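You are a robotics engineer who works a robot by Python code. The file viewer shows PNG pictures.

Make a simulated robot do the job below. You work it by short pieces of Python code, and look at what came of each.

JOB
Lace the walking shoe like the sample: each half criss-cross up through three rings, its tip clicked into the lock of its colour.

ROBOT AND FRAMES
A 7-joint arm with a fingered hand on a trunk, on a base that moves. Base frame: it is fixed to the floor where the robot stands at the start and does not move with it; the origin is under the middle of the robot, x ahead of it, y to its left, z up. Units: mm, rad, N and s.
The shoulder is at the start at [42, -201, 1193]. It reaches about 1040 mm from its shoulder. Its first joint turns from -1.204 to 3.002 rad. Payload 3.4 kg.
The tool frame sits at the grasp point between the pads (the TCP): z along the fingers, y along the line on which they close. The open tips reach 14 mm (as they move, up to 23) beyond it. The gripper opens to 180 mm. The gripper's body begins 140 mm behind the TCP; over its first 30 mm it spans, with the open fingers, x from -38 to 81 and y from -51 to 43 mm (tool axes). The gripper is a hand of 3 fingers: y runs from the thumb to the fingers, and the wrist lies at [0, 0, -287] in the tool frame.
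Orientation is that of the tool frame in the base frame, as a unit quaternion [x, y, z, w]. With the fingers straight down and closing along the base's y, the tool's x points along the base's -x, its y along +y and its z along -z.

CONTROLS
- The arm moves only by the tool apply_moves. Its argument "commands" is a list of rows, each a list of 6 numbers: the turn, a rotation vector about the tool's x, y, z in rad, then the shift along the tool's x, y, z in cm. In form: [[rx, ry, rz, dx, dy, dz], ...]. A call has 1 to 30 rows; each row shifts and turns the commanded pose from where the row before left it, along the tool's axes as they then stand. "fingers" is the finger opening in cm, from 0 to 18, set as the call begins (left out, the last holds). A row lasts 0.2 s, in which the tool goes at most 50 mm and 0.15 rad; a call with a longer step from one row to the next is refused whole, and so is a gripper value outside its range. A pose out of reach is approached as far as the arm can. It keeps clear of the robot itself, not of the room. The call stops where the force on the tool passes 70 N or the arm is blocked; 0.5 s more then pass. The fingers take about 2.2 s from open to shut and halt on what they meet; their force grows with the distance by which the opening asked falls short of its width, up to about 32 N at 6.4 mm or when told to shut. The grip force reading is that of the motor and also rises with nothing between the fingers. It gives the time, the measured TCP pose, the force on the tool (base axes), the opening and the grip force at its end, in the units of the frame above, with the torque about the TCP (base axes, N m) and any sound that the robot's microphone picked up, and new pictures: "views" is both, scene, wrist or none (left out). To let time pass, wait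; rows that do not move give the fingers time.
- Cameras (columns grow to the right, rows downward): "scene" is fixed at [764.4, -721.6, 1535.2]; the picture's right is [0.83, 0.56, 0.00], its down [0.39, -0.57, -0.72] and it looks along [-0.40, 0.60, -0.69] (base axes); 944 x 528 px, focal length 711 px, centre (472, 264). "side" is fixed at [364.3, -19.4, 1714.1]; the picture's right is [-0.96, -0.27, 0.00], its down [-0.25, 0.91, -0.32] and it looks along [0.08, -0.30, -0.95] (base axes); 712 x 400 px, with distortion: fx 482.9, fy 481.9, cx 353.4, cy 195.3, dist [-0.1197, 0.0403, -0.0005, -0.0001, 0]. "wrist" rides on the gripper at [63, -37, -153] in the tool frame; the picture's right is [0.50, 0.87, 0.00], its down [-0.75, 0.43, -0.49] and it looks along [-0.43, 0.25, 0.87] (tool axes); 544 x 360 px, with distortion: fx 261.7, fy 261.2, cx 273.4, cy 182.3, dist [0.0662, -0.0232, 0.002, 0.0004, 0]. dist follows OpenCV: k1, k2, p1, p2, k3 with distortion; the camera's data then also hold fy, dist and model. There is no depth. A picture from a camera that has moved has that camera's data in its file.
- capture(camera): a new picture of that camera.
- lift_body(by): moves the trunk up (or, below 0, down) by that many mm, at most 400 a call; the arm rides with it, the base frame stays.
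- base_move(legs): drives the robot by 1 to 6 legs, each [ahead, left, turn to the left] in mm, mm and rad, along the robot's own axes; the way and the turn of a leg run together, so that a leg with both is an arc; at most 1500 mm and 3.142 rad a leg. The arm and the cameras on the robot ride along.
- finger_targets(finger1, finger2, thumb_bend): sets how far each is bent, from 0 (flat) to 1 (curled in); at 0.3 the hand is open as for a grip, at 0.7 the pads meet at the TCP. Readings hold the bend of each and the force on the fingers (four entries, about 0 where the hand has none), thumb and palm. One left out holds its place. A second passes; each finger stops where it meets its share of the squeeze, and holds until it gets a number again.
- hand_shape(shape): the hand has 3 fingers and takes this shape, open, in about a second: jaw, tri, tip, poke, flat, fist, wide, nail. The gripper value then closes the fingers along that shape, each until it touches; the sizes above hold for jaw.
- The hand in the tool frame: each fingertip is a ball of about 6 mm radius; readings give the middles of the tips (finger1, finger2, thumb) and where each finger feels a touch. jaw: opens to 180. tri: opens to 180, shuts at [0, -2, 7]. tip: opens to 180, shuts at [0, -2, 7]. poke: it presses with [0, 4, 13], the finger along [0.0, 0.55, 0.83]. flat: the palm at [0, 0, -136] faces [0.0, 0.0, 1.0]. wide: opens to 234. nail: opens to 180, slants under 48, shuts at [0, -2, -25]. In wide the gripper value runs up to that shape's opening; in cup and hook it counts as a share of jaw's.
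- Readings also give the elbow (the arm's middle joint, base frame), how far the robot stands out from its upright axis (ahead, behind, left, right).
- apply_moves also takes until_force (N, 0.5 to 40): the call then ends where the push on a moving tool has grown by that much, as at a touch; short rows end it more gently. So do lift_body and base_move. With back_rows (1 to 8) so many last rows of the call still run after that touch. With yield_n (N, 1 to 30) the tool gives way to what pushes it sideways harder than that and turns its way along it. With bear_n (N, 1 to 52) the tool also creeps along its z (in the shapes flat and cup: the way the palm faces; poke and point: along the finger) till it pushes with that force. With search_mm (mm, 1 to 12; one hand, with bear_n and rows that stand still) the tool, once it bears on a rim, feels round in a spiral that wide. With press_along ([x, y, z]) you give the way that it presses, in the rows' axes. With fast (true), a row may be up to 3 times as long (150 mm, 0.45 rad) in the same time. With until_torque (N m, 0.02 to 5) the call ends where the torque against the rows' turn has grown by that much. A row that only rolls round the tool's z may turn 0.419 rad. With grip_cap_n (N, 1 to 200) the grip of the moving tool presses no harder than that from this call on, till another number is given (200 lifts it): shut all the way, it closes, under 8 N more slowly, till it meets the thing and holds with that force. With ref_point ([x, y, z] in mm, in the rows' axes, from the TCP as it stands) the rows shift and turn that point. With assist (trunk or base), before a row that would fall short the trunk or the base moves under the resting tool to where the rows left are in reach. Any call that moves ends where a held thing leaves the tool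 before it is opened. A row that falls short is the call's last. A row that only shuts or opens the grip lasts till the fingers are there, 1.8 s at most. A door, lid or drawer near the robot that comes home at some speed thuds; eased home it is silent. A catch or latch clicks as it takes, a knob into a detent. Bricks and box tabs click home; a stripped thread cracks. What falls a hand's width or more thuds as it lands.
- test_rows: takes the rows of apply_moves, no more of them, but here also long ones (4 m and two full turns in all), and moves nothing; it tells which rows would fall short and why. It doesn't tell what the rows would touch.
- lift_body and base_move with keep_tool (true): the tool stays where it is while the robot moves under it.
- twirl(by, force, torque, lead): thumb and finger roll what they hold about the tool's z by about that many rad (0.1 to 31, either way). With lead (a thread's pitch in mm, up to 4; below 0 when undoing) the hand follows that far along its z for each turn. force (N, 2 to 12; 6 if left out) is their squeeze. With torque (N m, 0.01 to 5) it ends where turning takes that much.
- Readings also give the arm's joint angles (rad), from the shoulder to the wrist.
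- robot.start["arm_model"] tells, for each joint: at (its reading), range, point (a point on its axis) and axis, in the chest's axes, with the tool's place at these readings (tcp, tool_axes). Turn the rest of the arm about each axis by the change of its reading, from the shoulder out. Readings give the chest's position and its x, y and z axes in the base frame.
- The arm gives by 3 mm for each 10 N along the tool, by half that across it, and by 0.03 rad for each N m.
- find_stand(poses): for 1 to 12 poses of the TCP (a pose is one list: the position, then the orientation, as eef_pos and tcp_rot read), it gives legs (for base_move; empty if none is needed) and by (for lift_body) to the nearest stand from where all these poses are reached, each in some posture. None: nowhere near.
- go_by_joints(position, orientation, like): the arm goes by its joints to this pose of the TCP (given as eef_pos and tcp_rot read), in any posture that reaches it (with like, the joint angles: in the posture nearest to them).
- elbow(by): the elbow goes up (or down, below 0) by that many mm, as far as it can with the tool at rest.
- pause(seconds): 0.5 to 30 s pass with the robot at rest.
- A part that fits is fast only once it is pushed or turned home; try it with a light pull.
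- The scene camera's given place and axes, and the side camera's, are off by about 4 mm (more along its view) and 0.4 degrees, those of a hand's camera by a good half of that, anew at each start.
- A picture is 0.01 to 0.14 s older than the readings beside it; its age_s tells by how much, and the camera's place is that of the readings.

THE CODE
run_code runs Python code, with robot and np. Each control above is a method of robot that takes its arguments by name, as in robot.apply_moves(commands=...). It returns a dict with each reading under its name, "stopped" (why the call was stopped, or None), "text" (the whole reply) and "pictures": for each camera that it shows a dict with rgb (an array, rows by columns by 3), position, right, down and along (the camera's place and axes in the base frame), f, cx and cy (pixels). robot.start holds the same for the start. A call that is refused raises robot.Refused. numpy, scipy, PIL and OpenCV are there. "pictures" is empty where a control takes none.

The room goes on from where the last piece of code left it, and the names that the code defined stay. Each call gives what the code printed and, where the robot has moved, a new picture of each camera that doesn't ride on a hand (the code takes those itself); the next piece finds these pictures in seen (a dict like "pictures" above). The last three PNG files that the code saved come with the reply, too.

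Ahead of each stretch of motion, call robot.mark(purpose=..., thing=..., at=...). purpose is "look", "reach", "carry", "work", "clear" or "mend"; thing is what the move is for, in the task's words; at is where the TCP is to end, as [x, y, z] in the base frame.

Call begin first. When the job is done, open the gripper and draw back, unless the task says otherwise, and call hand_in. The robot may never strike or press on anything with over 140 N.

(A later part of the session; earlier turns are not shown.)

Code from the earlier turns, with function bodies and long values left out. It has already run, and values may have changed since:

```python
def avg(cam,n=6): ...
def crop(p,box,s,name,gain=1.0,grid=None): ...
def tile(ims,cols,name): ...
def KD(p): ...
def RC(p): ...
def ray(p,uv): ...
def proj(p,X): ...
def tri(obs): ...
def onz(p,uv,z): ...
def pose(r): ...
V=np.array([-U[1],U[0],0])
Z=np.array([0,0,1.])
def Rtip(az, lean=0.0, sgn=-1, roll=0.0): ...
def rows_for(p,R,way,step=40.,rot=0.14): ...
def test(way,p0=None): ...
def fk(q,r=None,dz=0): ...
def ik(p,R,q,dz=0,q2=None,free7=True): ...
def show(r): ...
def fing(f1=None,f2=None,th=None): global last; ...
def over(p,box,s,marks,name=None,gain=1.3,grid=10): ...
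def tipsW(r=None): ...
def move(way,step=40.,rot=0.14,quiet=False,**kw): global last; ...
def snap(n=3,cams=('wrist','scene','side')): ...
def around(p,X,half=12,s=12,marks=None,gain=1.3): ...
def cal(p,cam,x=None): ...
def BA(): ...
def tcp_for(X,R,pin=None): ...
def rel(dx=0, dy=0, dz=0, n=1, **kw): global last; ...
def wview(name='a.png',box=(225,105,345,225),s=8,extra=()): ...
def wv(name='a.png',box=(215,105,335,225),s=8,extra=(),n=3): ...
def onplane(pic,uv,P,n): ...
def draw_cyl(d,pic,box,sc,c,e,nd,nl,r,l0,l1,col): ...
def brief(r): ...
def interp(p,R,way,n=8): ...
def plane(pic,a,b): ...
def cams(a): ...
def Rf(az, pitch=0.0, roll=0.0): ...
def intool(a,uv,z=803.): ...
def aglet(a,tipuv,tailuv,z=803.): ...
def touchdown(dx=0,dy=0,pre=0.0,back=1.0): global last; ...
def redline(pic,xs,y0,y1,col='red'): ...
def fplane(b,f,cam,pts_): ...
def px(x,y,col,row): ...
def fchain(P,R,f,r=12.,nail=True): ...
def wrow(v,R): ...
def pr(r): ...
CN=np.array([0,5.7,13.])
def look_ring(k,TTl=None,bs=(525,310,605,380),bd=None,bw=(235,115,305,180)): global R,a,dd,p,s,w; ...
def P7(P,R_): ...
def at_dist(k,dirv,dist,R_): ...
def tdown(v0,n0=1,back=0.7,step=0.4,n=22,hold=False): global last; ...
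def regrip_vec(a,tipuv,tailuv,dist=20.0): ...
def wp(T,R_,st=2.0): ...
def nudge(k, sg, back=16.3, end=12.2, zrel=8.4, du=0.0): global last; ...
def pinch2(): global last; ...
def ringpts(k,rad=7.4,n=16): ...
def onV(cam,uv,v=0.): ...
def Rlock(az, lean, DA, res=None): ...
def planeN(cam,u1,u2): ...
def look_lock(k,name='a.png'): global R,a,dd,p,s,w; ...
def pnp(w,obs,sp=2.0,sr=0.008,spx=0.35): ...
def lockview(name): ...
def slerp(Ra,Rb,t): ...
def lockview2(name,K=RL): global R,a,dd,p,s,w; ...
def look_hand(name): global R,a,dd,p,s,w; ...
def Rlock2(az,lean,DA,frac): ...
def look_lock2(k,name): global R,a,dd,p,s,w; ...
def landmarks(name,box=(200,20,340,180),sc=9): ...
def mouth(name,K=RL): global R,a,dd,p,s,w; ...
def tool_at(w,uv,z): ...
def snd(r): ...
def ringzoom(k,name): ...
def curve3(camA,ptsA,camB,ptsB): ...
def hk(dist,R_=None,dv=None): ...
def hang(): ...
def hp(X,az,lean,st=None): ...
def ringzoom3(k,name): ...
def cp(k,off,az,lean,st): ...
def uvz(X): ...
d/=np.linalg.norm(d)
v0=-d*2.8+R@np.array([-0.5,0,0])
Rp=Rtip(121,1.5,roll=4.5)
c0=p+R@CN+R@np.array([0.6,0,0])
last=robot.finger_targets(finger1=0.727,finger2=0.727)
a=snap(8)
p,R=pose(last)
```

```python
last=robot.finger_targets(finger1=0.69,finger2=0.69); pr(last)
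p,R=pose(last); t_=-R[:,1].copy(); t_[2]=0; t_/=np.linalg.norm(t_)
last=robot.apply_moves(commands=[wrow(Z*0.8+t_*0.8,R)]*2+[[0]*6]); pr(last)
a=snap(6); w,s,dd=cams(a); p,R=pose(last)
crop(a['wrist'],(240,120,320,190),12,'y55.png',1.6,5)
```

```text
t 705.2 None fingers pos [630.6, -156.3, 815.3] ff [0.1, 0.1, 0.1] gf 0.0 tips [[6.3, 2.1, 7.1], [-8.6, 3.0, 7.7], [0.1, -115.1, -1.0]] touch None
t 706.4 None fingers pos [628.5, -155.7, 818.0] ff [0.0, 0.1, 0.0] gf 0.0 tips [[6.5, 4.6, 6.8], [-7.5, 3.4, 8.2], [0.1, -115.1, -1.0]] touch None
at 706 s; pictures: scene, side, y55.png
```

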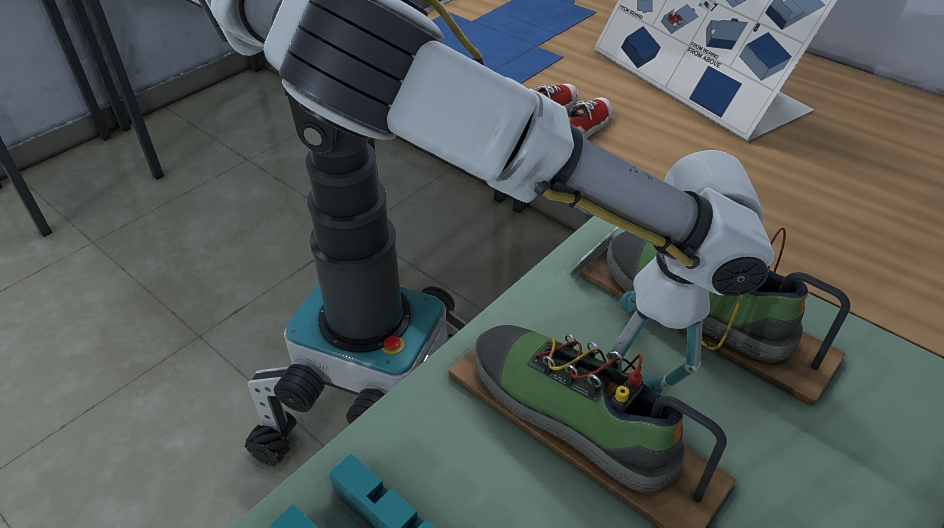

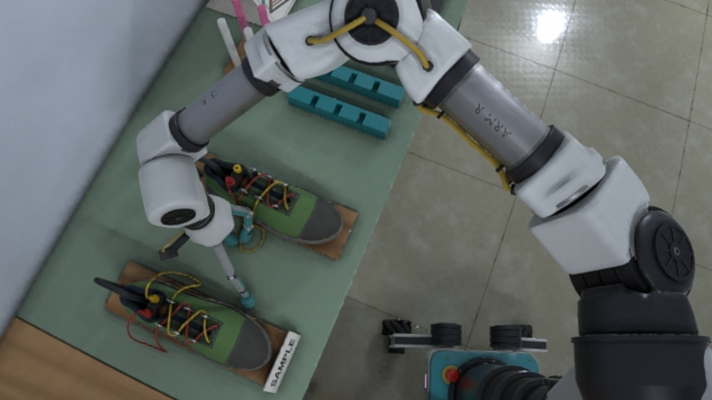

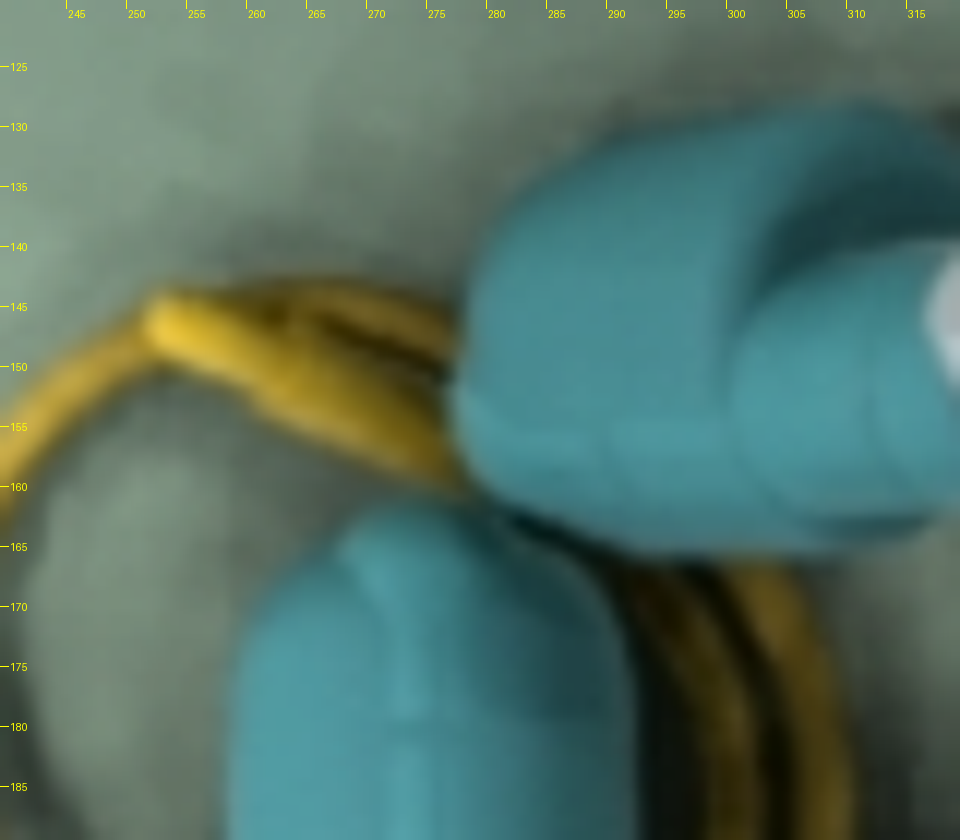

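```python
last=robot.finger_targets(finger1=0.686,finger2=0.686)
last=robot.apply_moves(commands=[wrow(t_*1.5-Z*0.15,R)]*2+[[0]*6]); pr(last)
a=snap(4); w,s,dd=cams(a); im1=crop(a['wrist'],(240,120,320,190),11,None,1.6,5)
last=robot.finger_targets(finger1=0.702,finger2=0.702); pr(last); print(last['force'])
a=snap(6); w,s,dd=cams(a); p,R=pose(last)
tile([im1,crop(a['wrist'],(240,120,320,190),11,None,1.6,5)],2,'y56.png')
```

```text
t 708.2 None fingers pos [626.9, -151.6, 816.5] ff [0.0, 0.0, 0.0] gf 0.0 tips [[9.3, 4.5, 7.3], [-10.1, 5.3, 7.5], [0.1, -115.1, -1.0]] touch None
t 709.2 None fingers pos [627.0, -151.7, 816.7] ff [0.3, 0.6, 0.1] gf 0.4 tips [[6.8, 3.7, 7.2], [-5.7, 2.9, 7.1], [0.1, -115.1, -1.0]] touch [[1.8, 1.5, 10.9], [-2.1, 2.8, 11.1], None]
[0.0, -0.6, 0.3]
at 709 s; pictures: scene, side, y56.png
```

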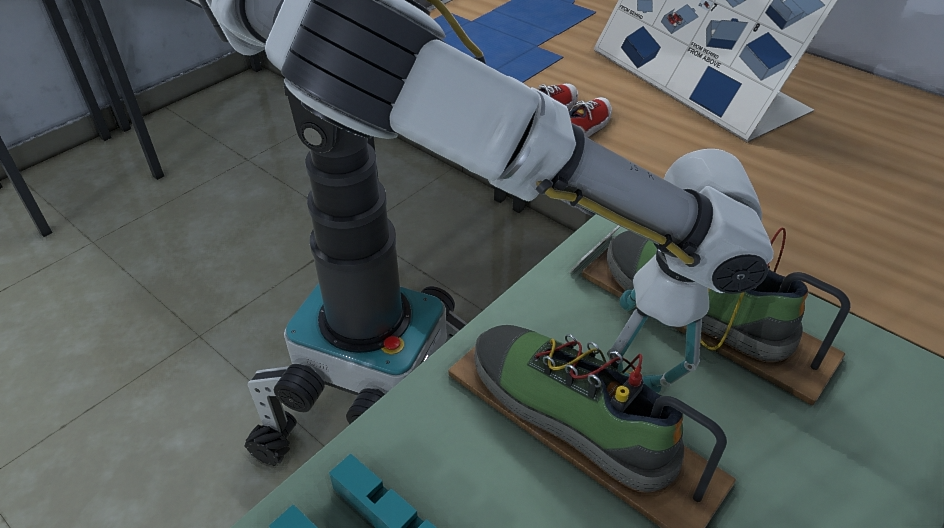

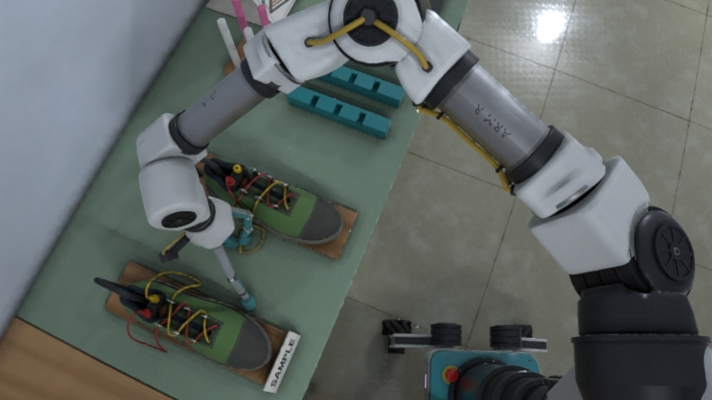

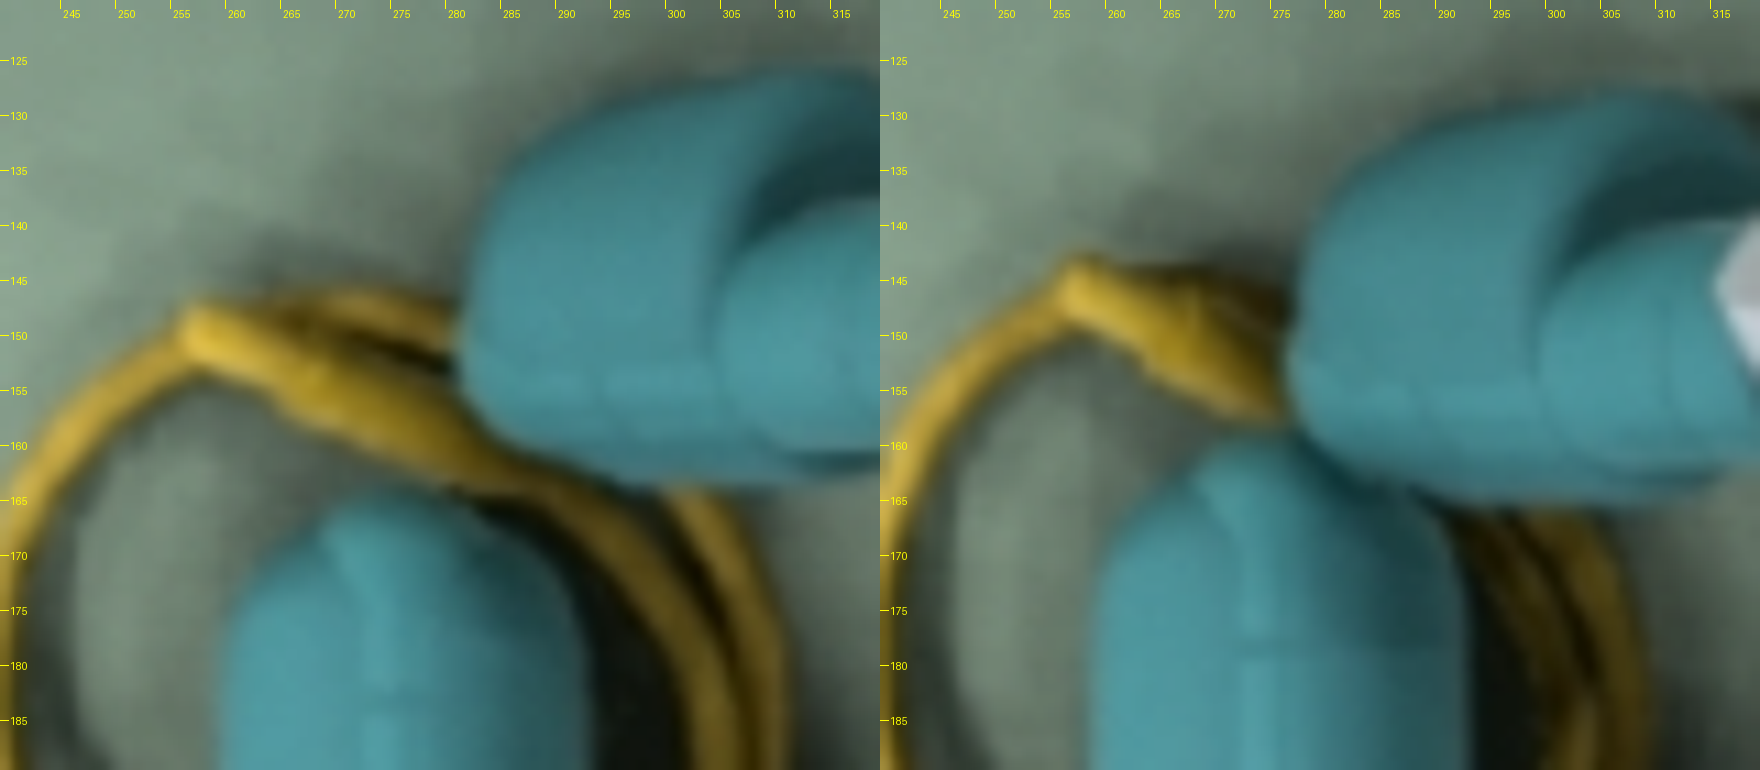

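```python
last=robot.finger_targets(finger1=0.728,finger2=0.728); pr(last); print(last['force'])
a=snap(6); w,s,dd=cams(a); p,R=pose(last)
crop(a['wrist'],(240,120,320,190),11,'y57.png',1.6,5)
```

```text
t 710.2 None fingers pos [626.9, -151.6, 816.8] ff [1.3, 3.1, 0.0] gf 1.9 tips [[4.6, 2.6, 7.5], [-3.8, 1.2, 6.5], [0.1, -115.1, -1.0]] touch [[1.3, 1.5, 11.3], [-1.5, 2.8, 13.4], None]
[0.6, -0.6, 0.3]
at 710 s; pictures: scene, side, y57.png
```

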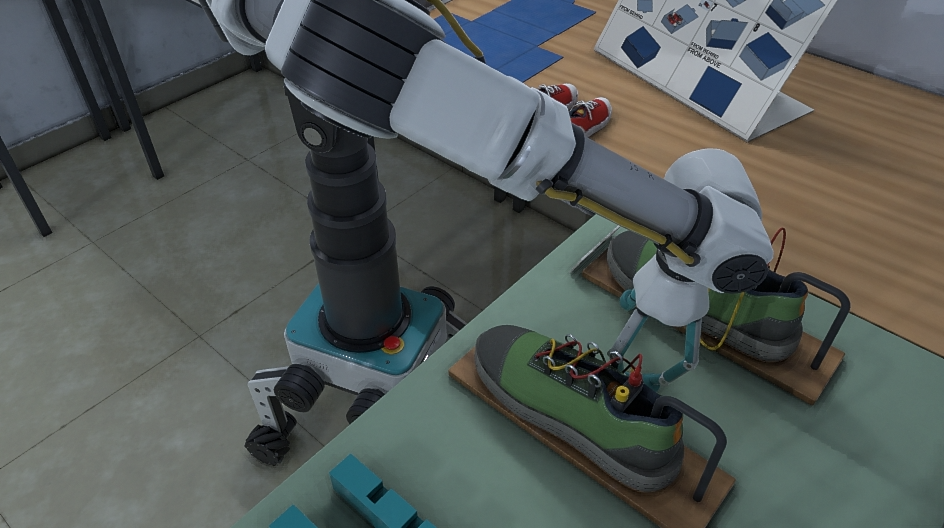

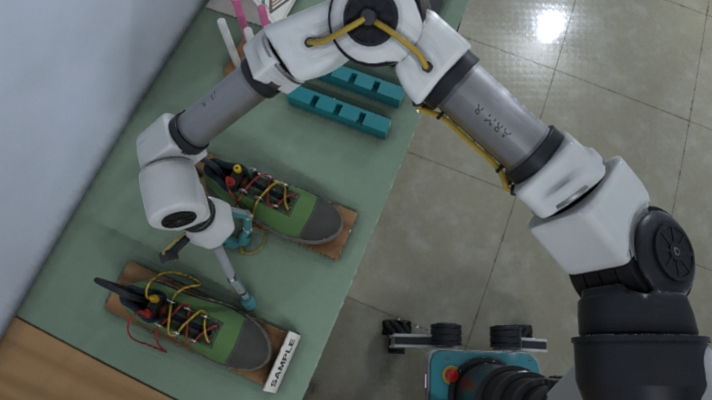

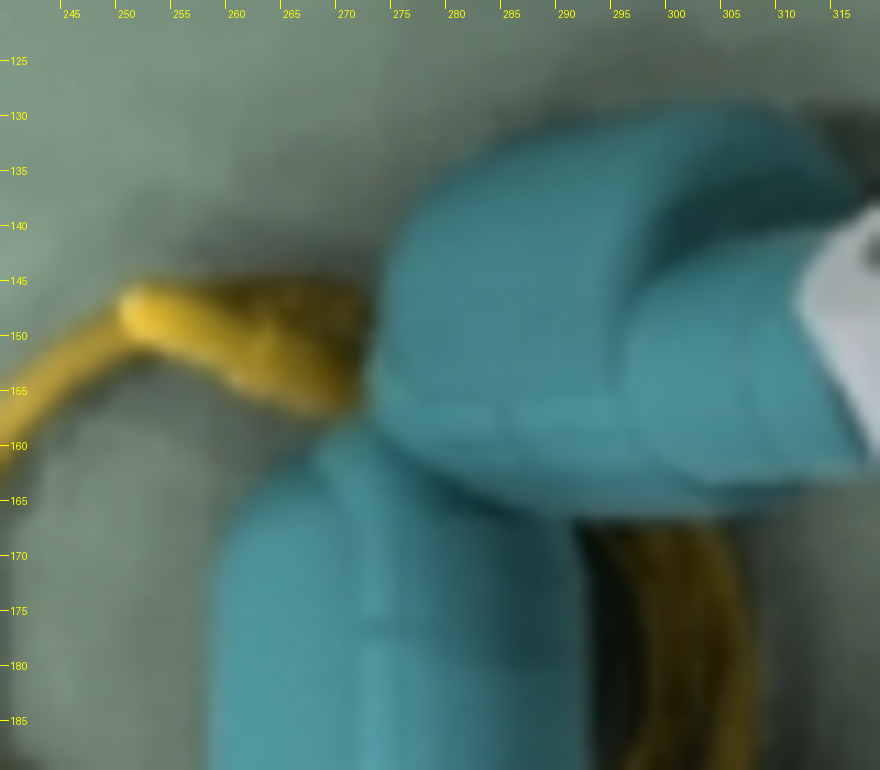

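```python
p,R=pose(last)
last=robot.apply_moves(commands=[wrow(Z*2+V*0.7,R)]*5+[[0]*6]*2); pr(last)
a=snap(6); w,s,dd=cams(a); p,R=pose(last)
tile([crop(a['wrist'],(230,115,330,205),9,None,1.6,10),crop(a['side'],(215,205,280,265),13,None,1.6,10)],2,'y58.png')
```

```text
t 711.4 stopped in row 4: the held thing left the tool; the commanded pose is now the measured one fingers pos [627.6, -151.2, 819.5] ff [0.1, 0.1, 0.1] gf 0.1 tips [[5.9, 1.5, 7.4], [-0.9, 1.9, 6.2], [0.1, -115.1, -1.0]] touch None
at 712 s; pictures: scene, side, y58.png
```

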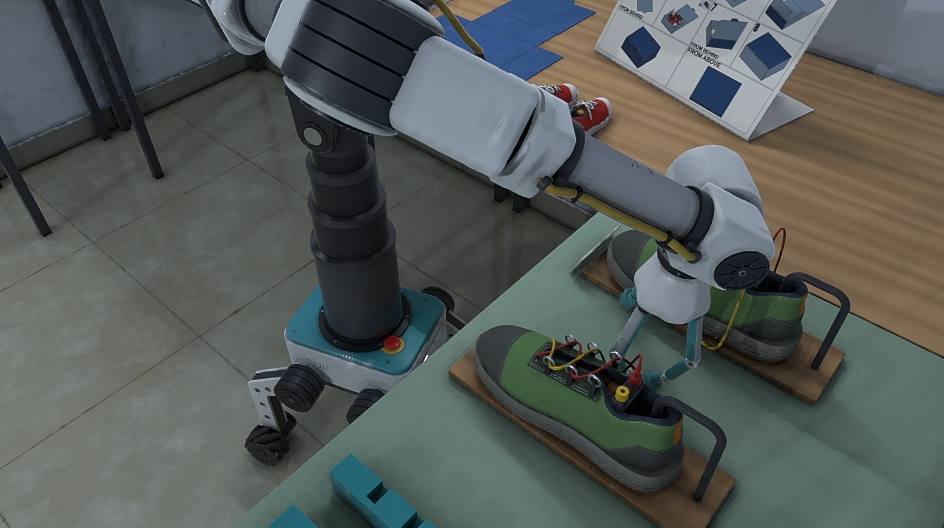

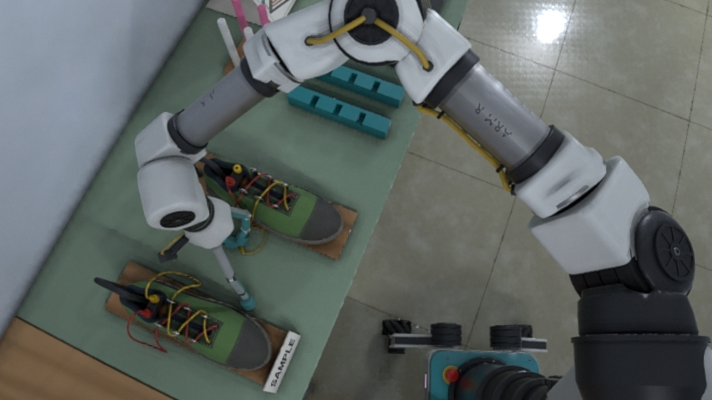

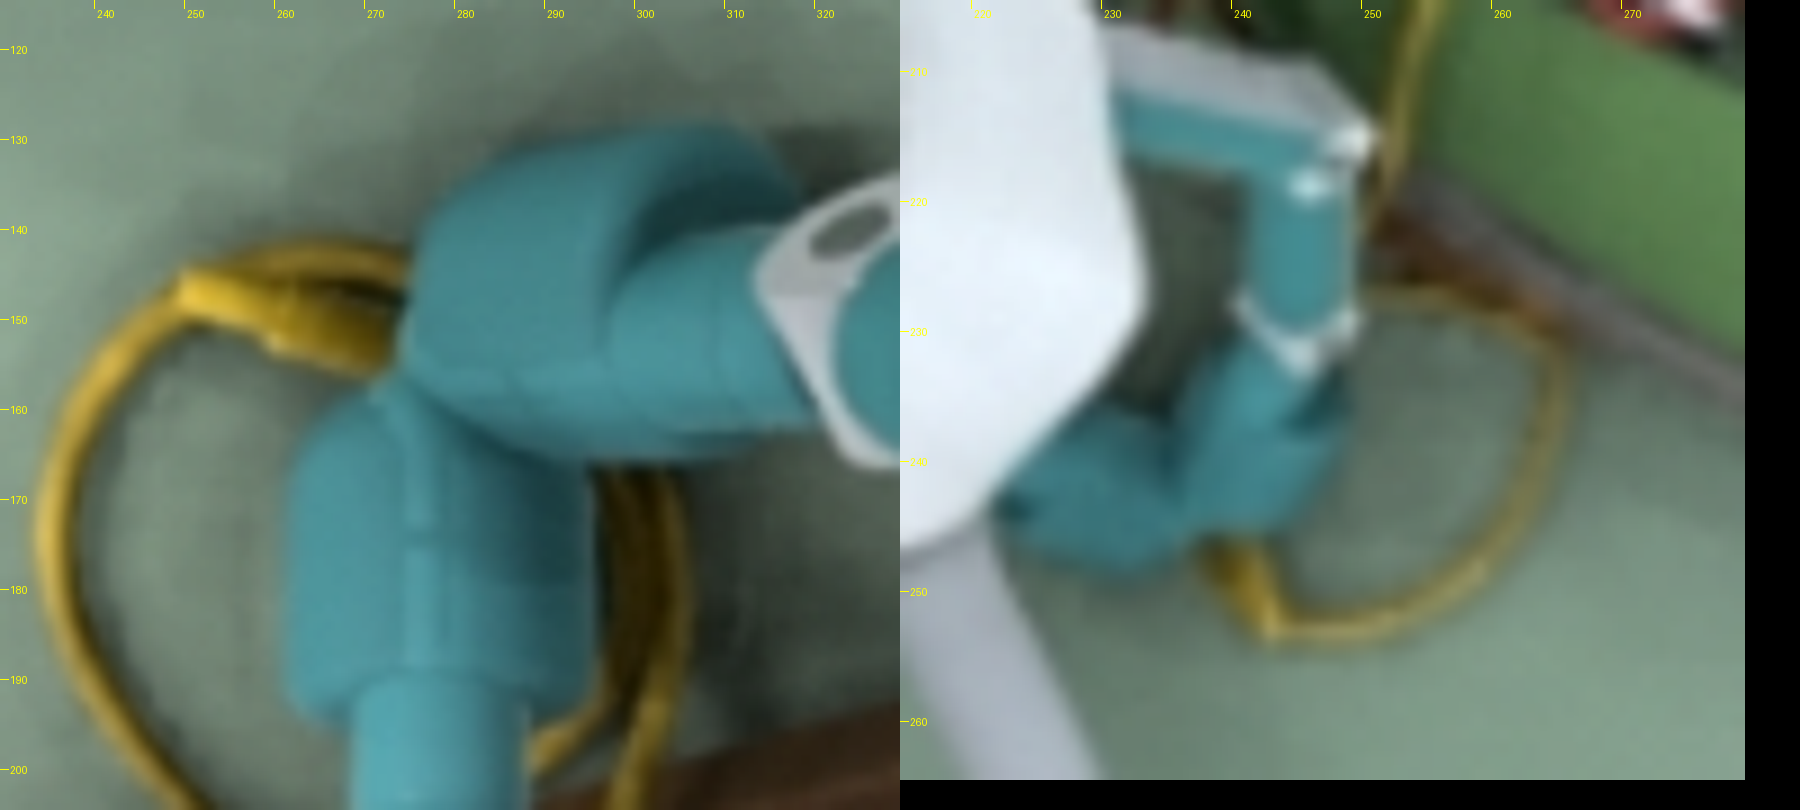

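```python
last=robot.finger_targets(finger1=0.686,finger2=0.686); pr(last)
a=snap(6); w,s,dd=cams(a); p,R=pose(last)
crop(a['wrist'],(235,120,320,190),11,'y59.png',1.6,5)
```

```text
t 712.7 None fingers pos [627.5, -151.3, 819.4] ff [0.1, 0.0, 0.1] gf 0.1 tips [[8.8, 5.1, 7.2], [-8.6, 4.8, 7.3], [0.1, -115.1, -1.0]] touch None
at 713 s; pictures: scene, side, y59.png
```

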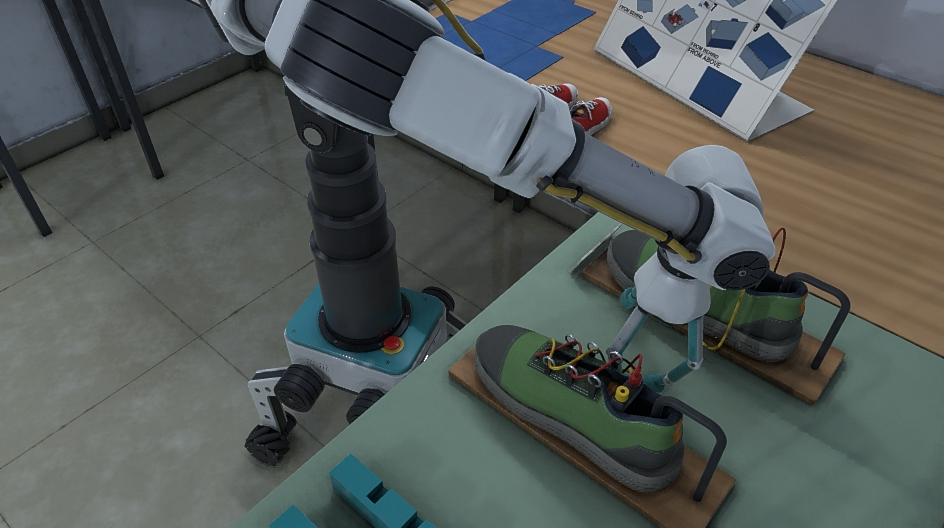

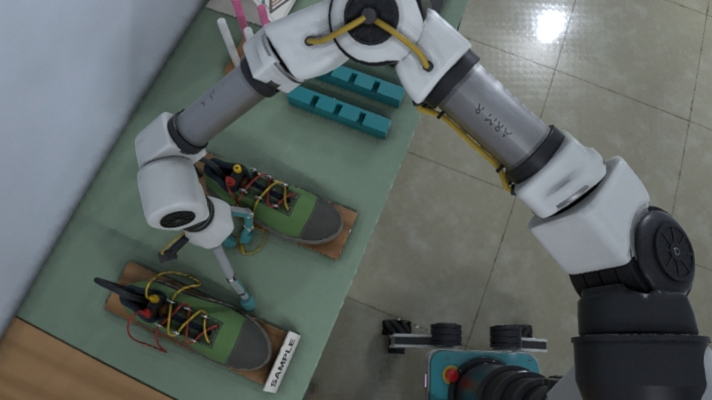

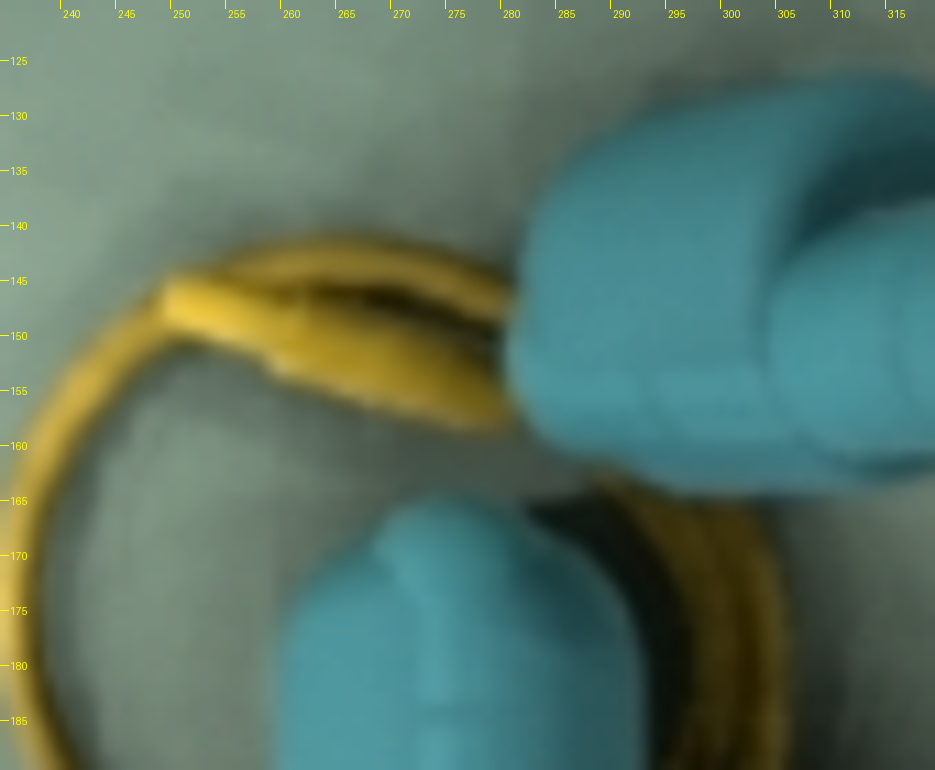

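```python
a=snap(8); w,s,dd=cams(a); p,R=pose(last); pr(last)
crop(a['wrist'],(0,0,544,360),2.5,'a.png',1.2,50)
crop(a['wrist'],(220,100,340,200),10,'b.png',1.2,10)
crop(a['side'],(100,60,400,330),4,'c.png',1.3,20)
```

```text
t 712.7 None fingers pos [627.5, -151.3, 819.4] ff [0.1, 0.0, 0.1] gf 0.1 tips [[8.8, 5.1, 7.2], [-8.6, 4.8, 7.3], [0.1, -115.1, -1.0]] touch None
at 713 s; pictures: a.png, b.png, c.png
```

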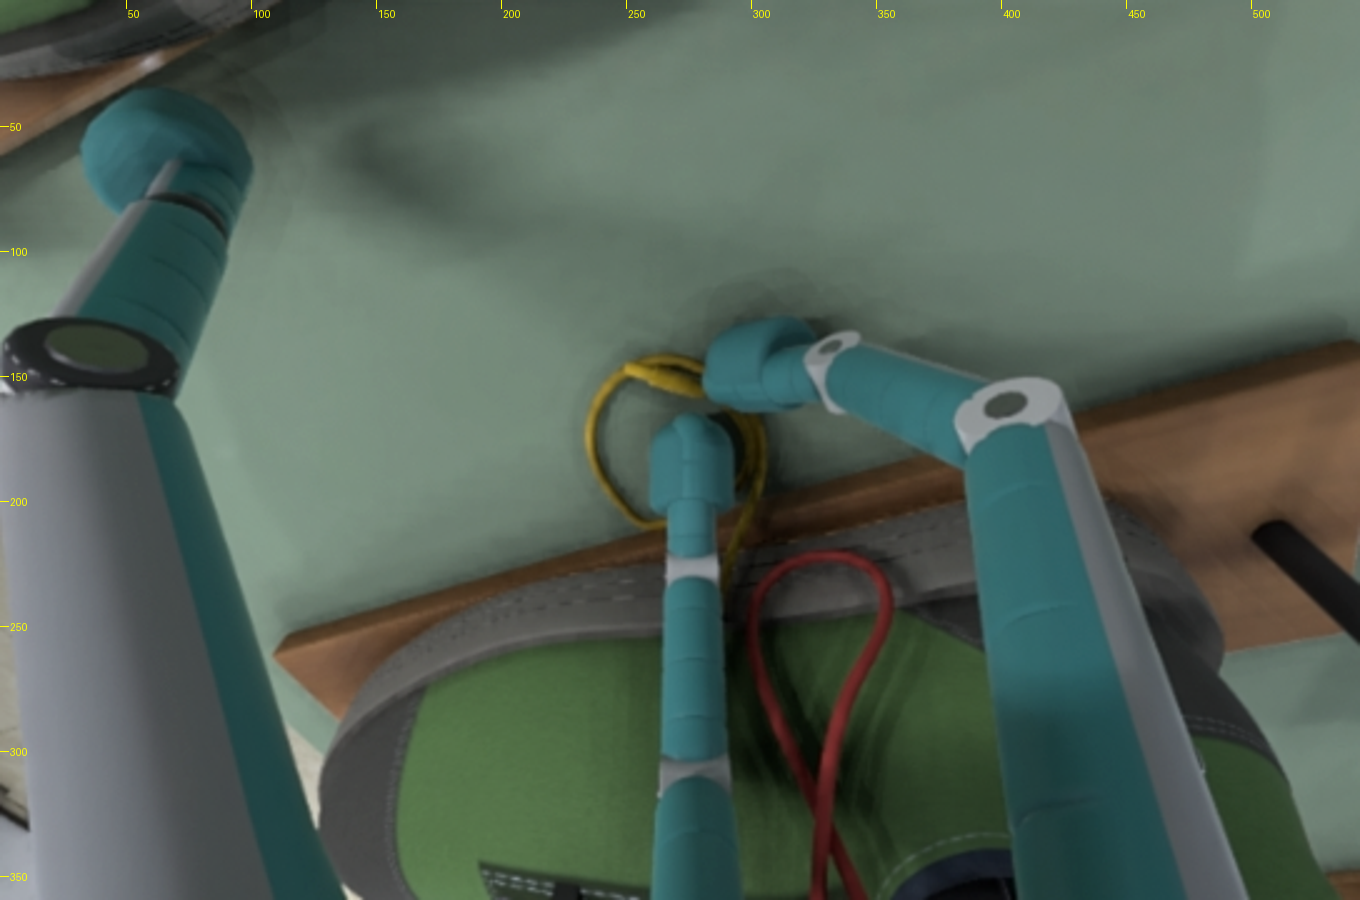

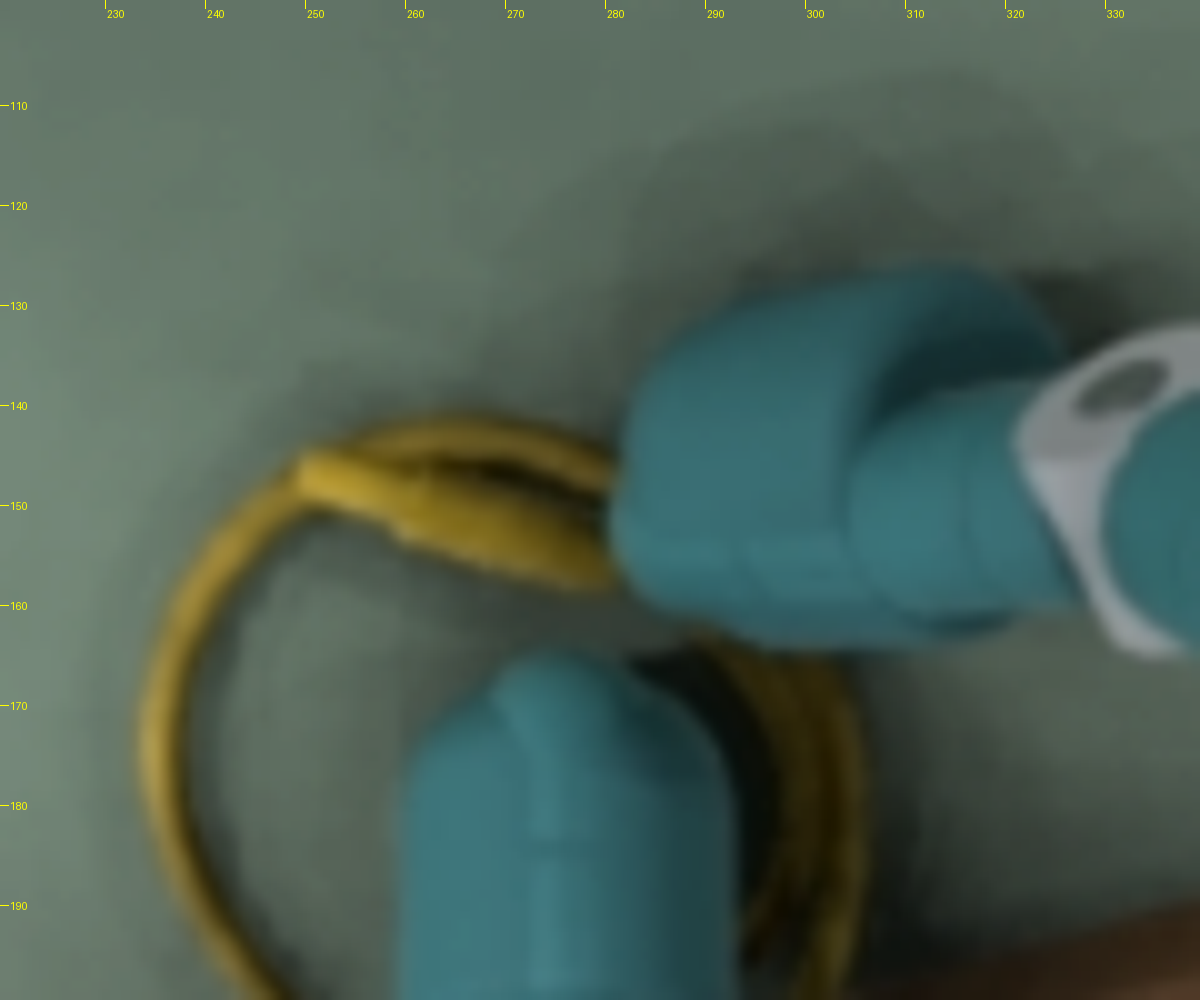

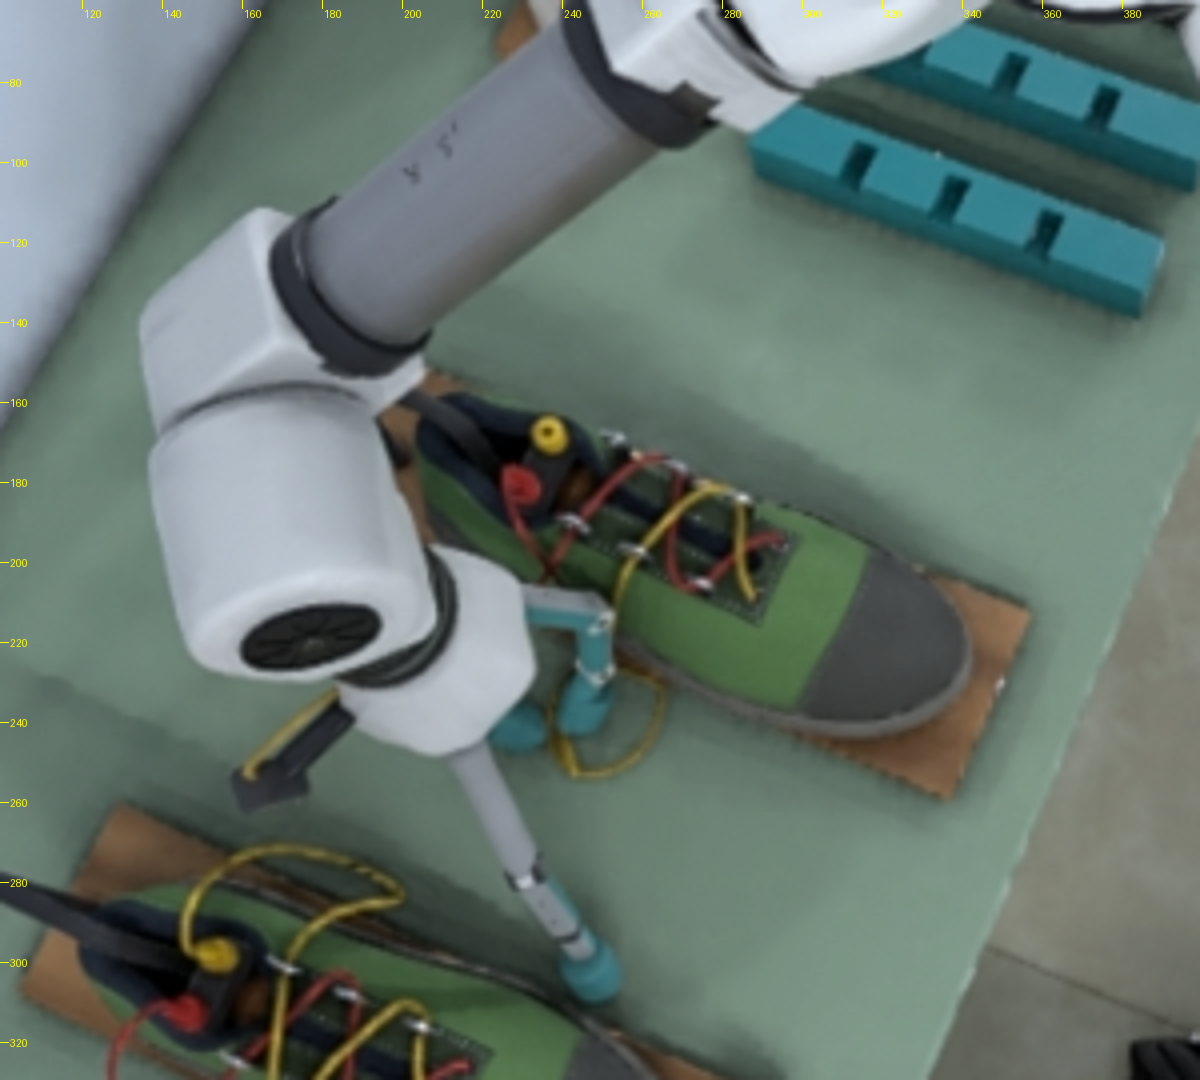

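```python
t,d_,az=aglet(a,(249.6,146.5),(279,155.5))
print(intool(a,(249.6,146.5)),intool(a,(279,155.5)),intool(a,(266,142.5),801.5),intool(a,(279,147),801.5))
pinch=t-d_*19.0
dv=pinch-R@CN-p; print(dv, R.T@dv, uvz(t))
```

```text
tip [ 611.05 -139.45  803.  ] tail [ 626.05 -155.16  803.  ] len 21.7 az 133.7
[ -6.64 -18.24  17.41] [-1.94  2.95 16.54] [ 1.48 -9.59 18.07] [ 3.24 -0.08 17.71]
[-5.23  3.25 -3.31] [-2.53 -5.4   3.65] [ 40.36 106.12 803.  ]
at 713 s; pictures: none, as the robot has not moved
```

```python
R1=Rtip(128,2,roll=3)
pinch=p+R@np.array([-2.3,0.2,16.6]); 
P1=pinch-R1@CN; P1[2]=818.0
print(P1-p)
robot.mark(purpose='mend',thing='yellow lace tip',at=[float(x) for x in P1])
move([(np.array([P1[0],P1[1],819.4]),R1,3.0),(P1,R1,0.7)],rot=0.06,quiet=True,until_force=1.0); pr(last)
a=snap(6); w,s,dd=cams(a); p,R=pose(last)
crop(a['wrist'],(220,100,340,200),10,'b.png',1.2,10)
```

```text
[-5.86  2.87 -1.4 ]
  err [-0.64  0.43  1.8 ] [0.09 0.1  0.01]
t 714.3 None fingers pos [621.0, -148.0, 819.8] ff [0.0, 0.0, 0.1] gf 0.0 tips [[8.8, 5.1, 7.2], [-9.7, 6.0, 6.8], [0.1, -115.1, -1.0]] touch None
at 714 s; pictures: scene, side, b.png
```

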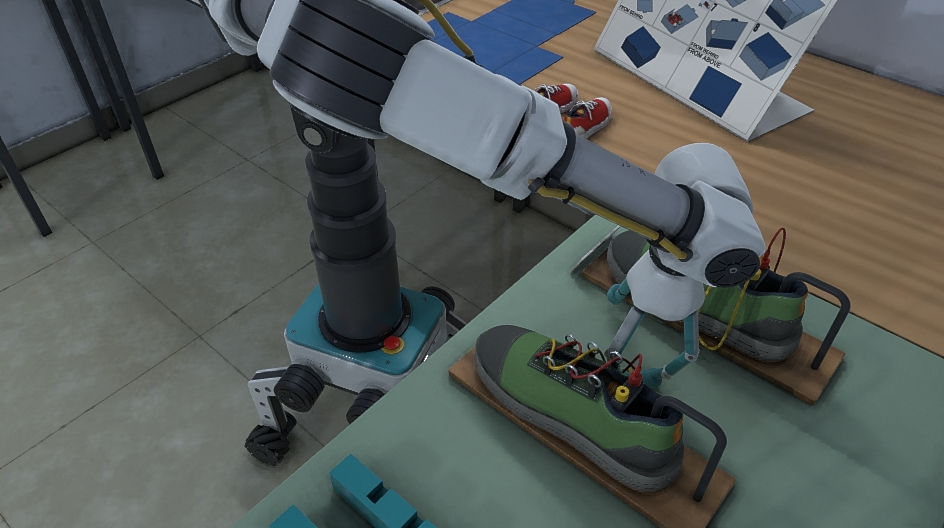

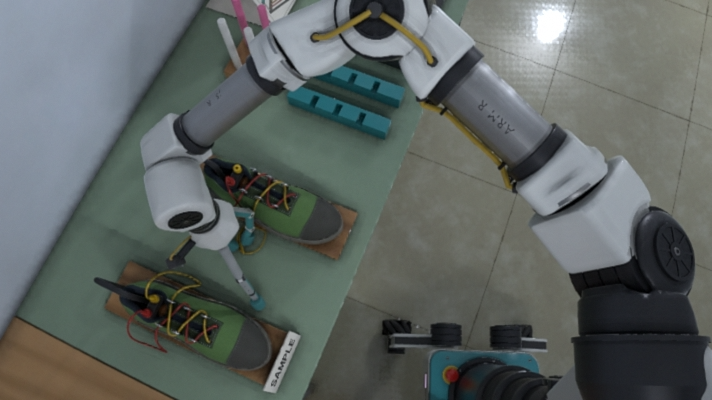

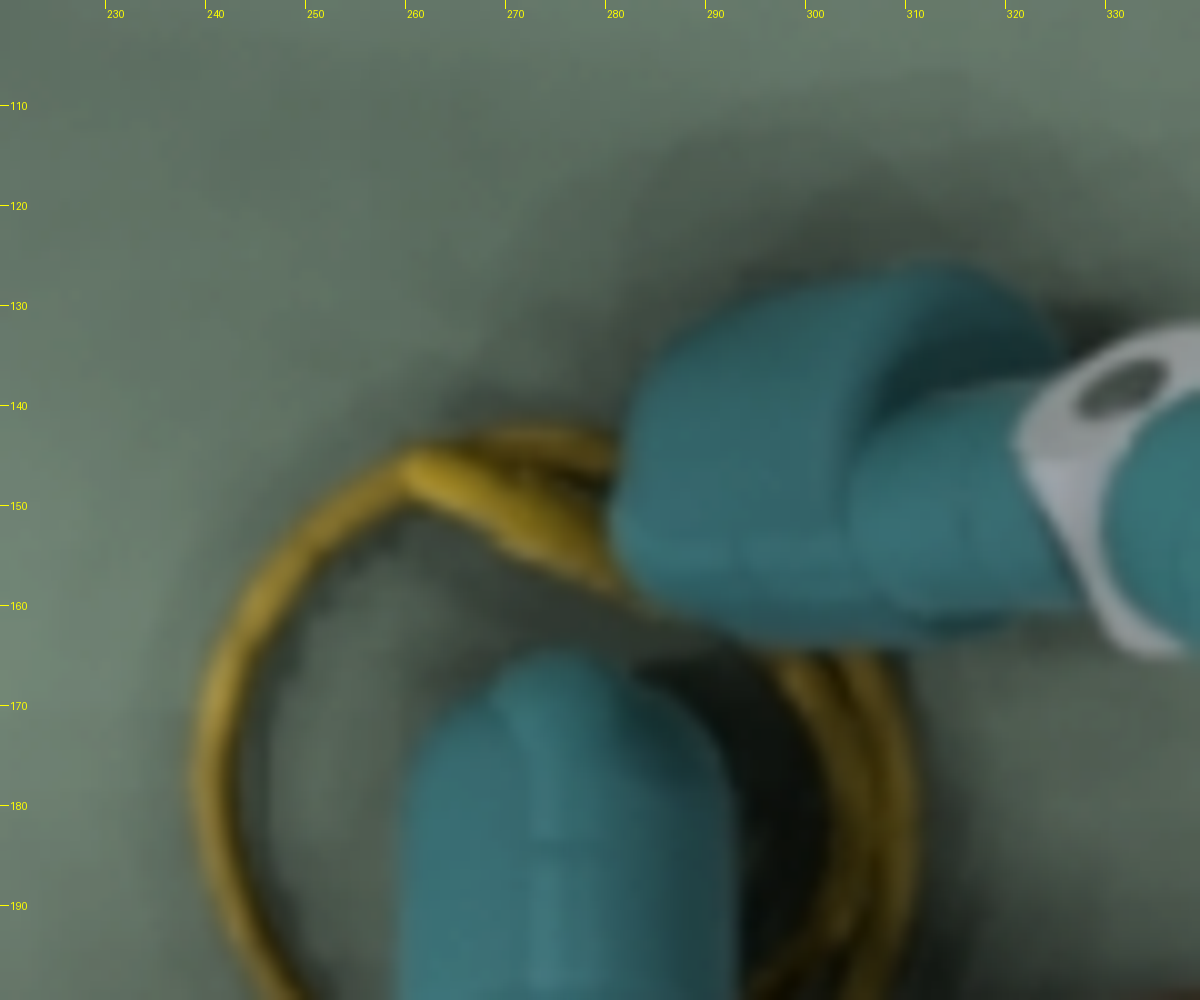

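```python
last=robot.finger_targets(finger1=0.70,finger2=0.70); pr(last)
last=robot.finger_targets(finger1=0.712,finger2=0.712); pr(last); print(last['tcp_force'] if 'tcp_force' in last else last.keys())
a=snap(6); w,s,dd=cams(a); p,R=pose(last)
crop(a['wrist'],(220,100,340,200),10,'b.png',1.2,10)
```

```text
t 715.1 None fingers pos [620.9, -148.2, 819.7] ff [0.0, 0.0, 0.0] gf 0.0 tips [[6.2, 2.6, 7.0], [-6.4, 3.2, 6.5], [0.1, -115.1, -1.0]] touch None
t 716.1 None fingers pos [620.9, -148.2, 819.7] ff [0.1, 0.0, 0.0] gf 0.0 tips [[5.1, 1.4, 7.1], [-4.7, 2.2, 7.1], [0.1, -115.1, -1.0]] touch None
dict_keys(['stopped', 'text', 'clock', 'eef_pos', 'tcp_rot', 'force', 'mean force', 'ft_torque', 'grip_width', 'gripper_force', 'shape', 'bend', 'finger forces', 'fingertips', 'joint angles', 'elbow', 'trunk travel left (down, up)', 'robot x, y, heading', 'stands out', 'chest position', 'chest axes', 'pictures'])
at 716 s; pictures: scene, side, b.png
```

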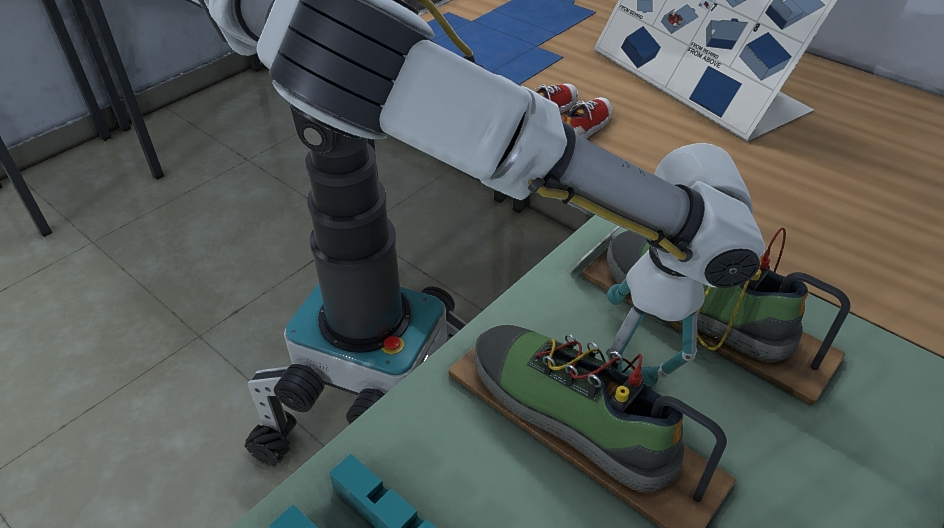

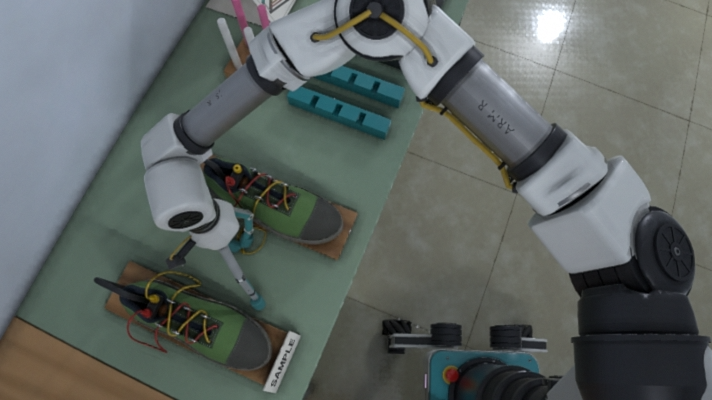

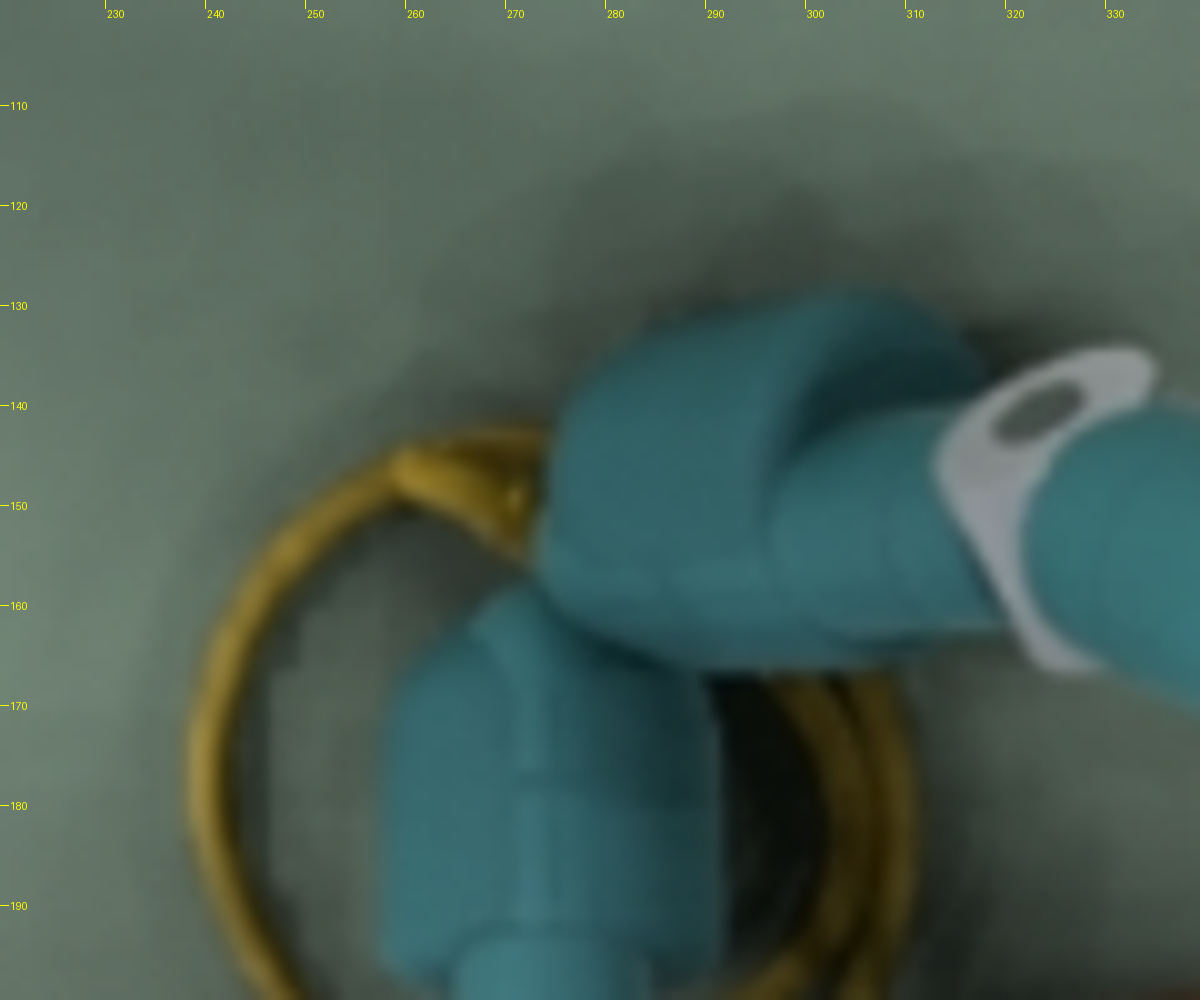

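```python
last=robot.finger_targets(finger1=0.688,finger2=0.688)
p,R=pose(last)
last=robot.apply_moves(commands=[wrow(R@np.array([0.6,0.8,0])-Z*0.5,R)]+[wrow(-Z*0.5,R)]*3,until_force=1.0); pr(last)
last=robot.finger_targets(finger1=0.70,finger2=0.70); pr(last)
last=robot.finger_targets(finger1=0.712,finger2=0.712); pr(last); print(last['force'])
a=snap(6); w,s,dd=cams(a); p,R=pose(last)
crop(a['wrist'],(220,100,340,200),10,'b.png',1.2,10)
```

```text
t 718.2 None fingers pos [622.7, -147.1, 817.3] ff [0.0, 0.0, 0.0] gf 0.1 tips [[9.1, 5.4, 7.5], [-9.1, 6.2, 8.5], [0.1, -115.1, -1.0]] touch None
t 719.0 None fingers pos [622.6, -147.3, 817.2] ff [0.1, 0.2, 0.0] gf 0.0 tips [[5.4, 3.8, 8.5], [-5.9, 4.9, 7.7], [0.1, -115.1, -1.0]] touch None
t 720.0 None fingers pos [622.6, -147.3, 817.2] ff [3.5, 3.5, 0.1] gf 3.7 tips [[4.8, 1.9, 7.0], [-4.6, 2.1, 6.7], [0.1, -115.1, -1.0]] touch [[3.7, 5.5, 13.2], [-2.8, 4.8, 13.5], None]
[0.1, 0.1, -0.2]
at 720 s; pictures: scene, side, b.png
```

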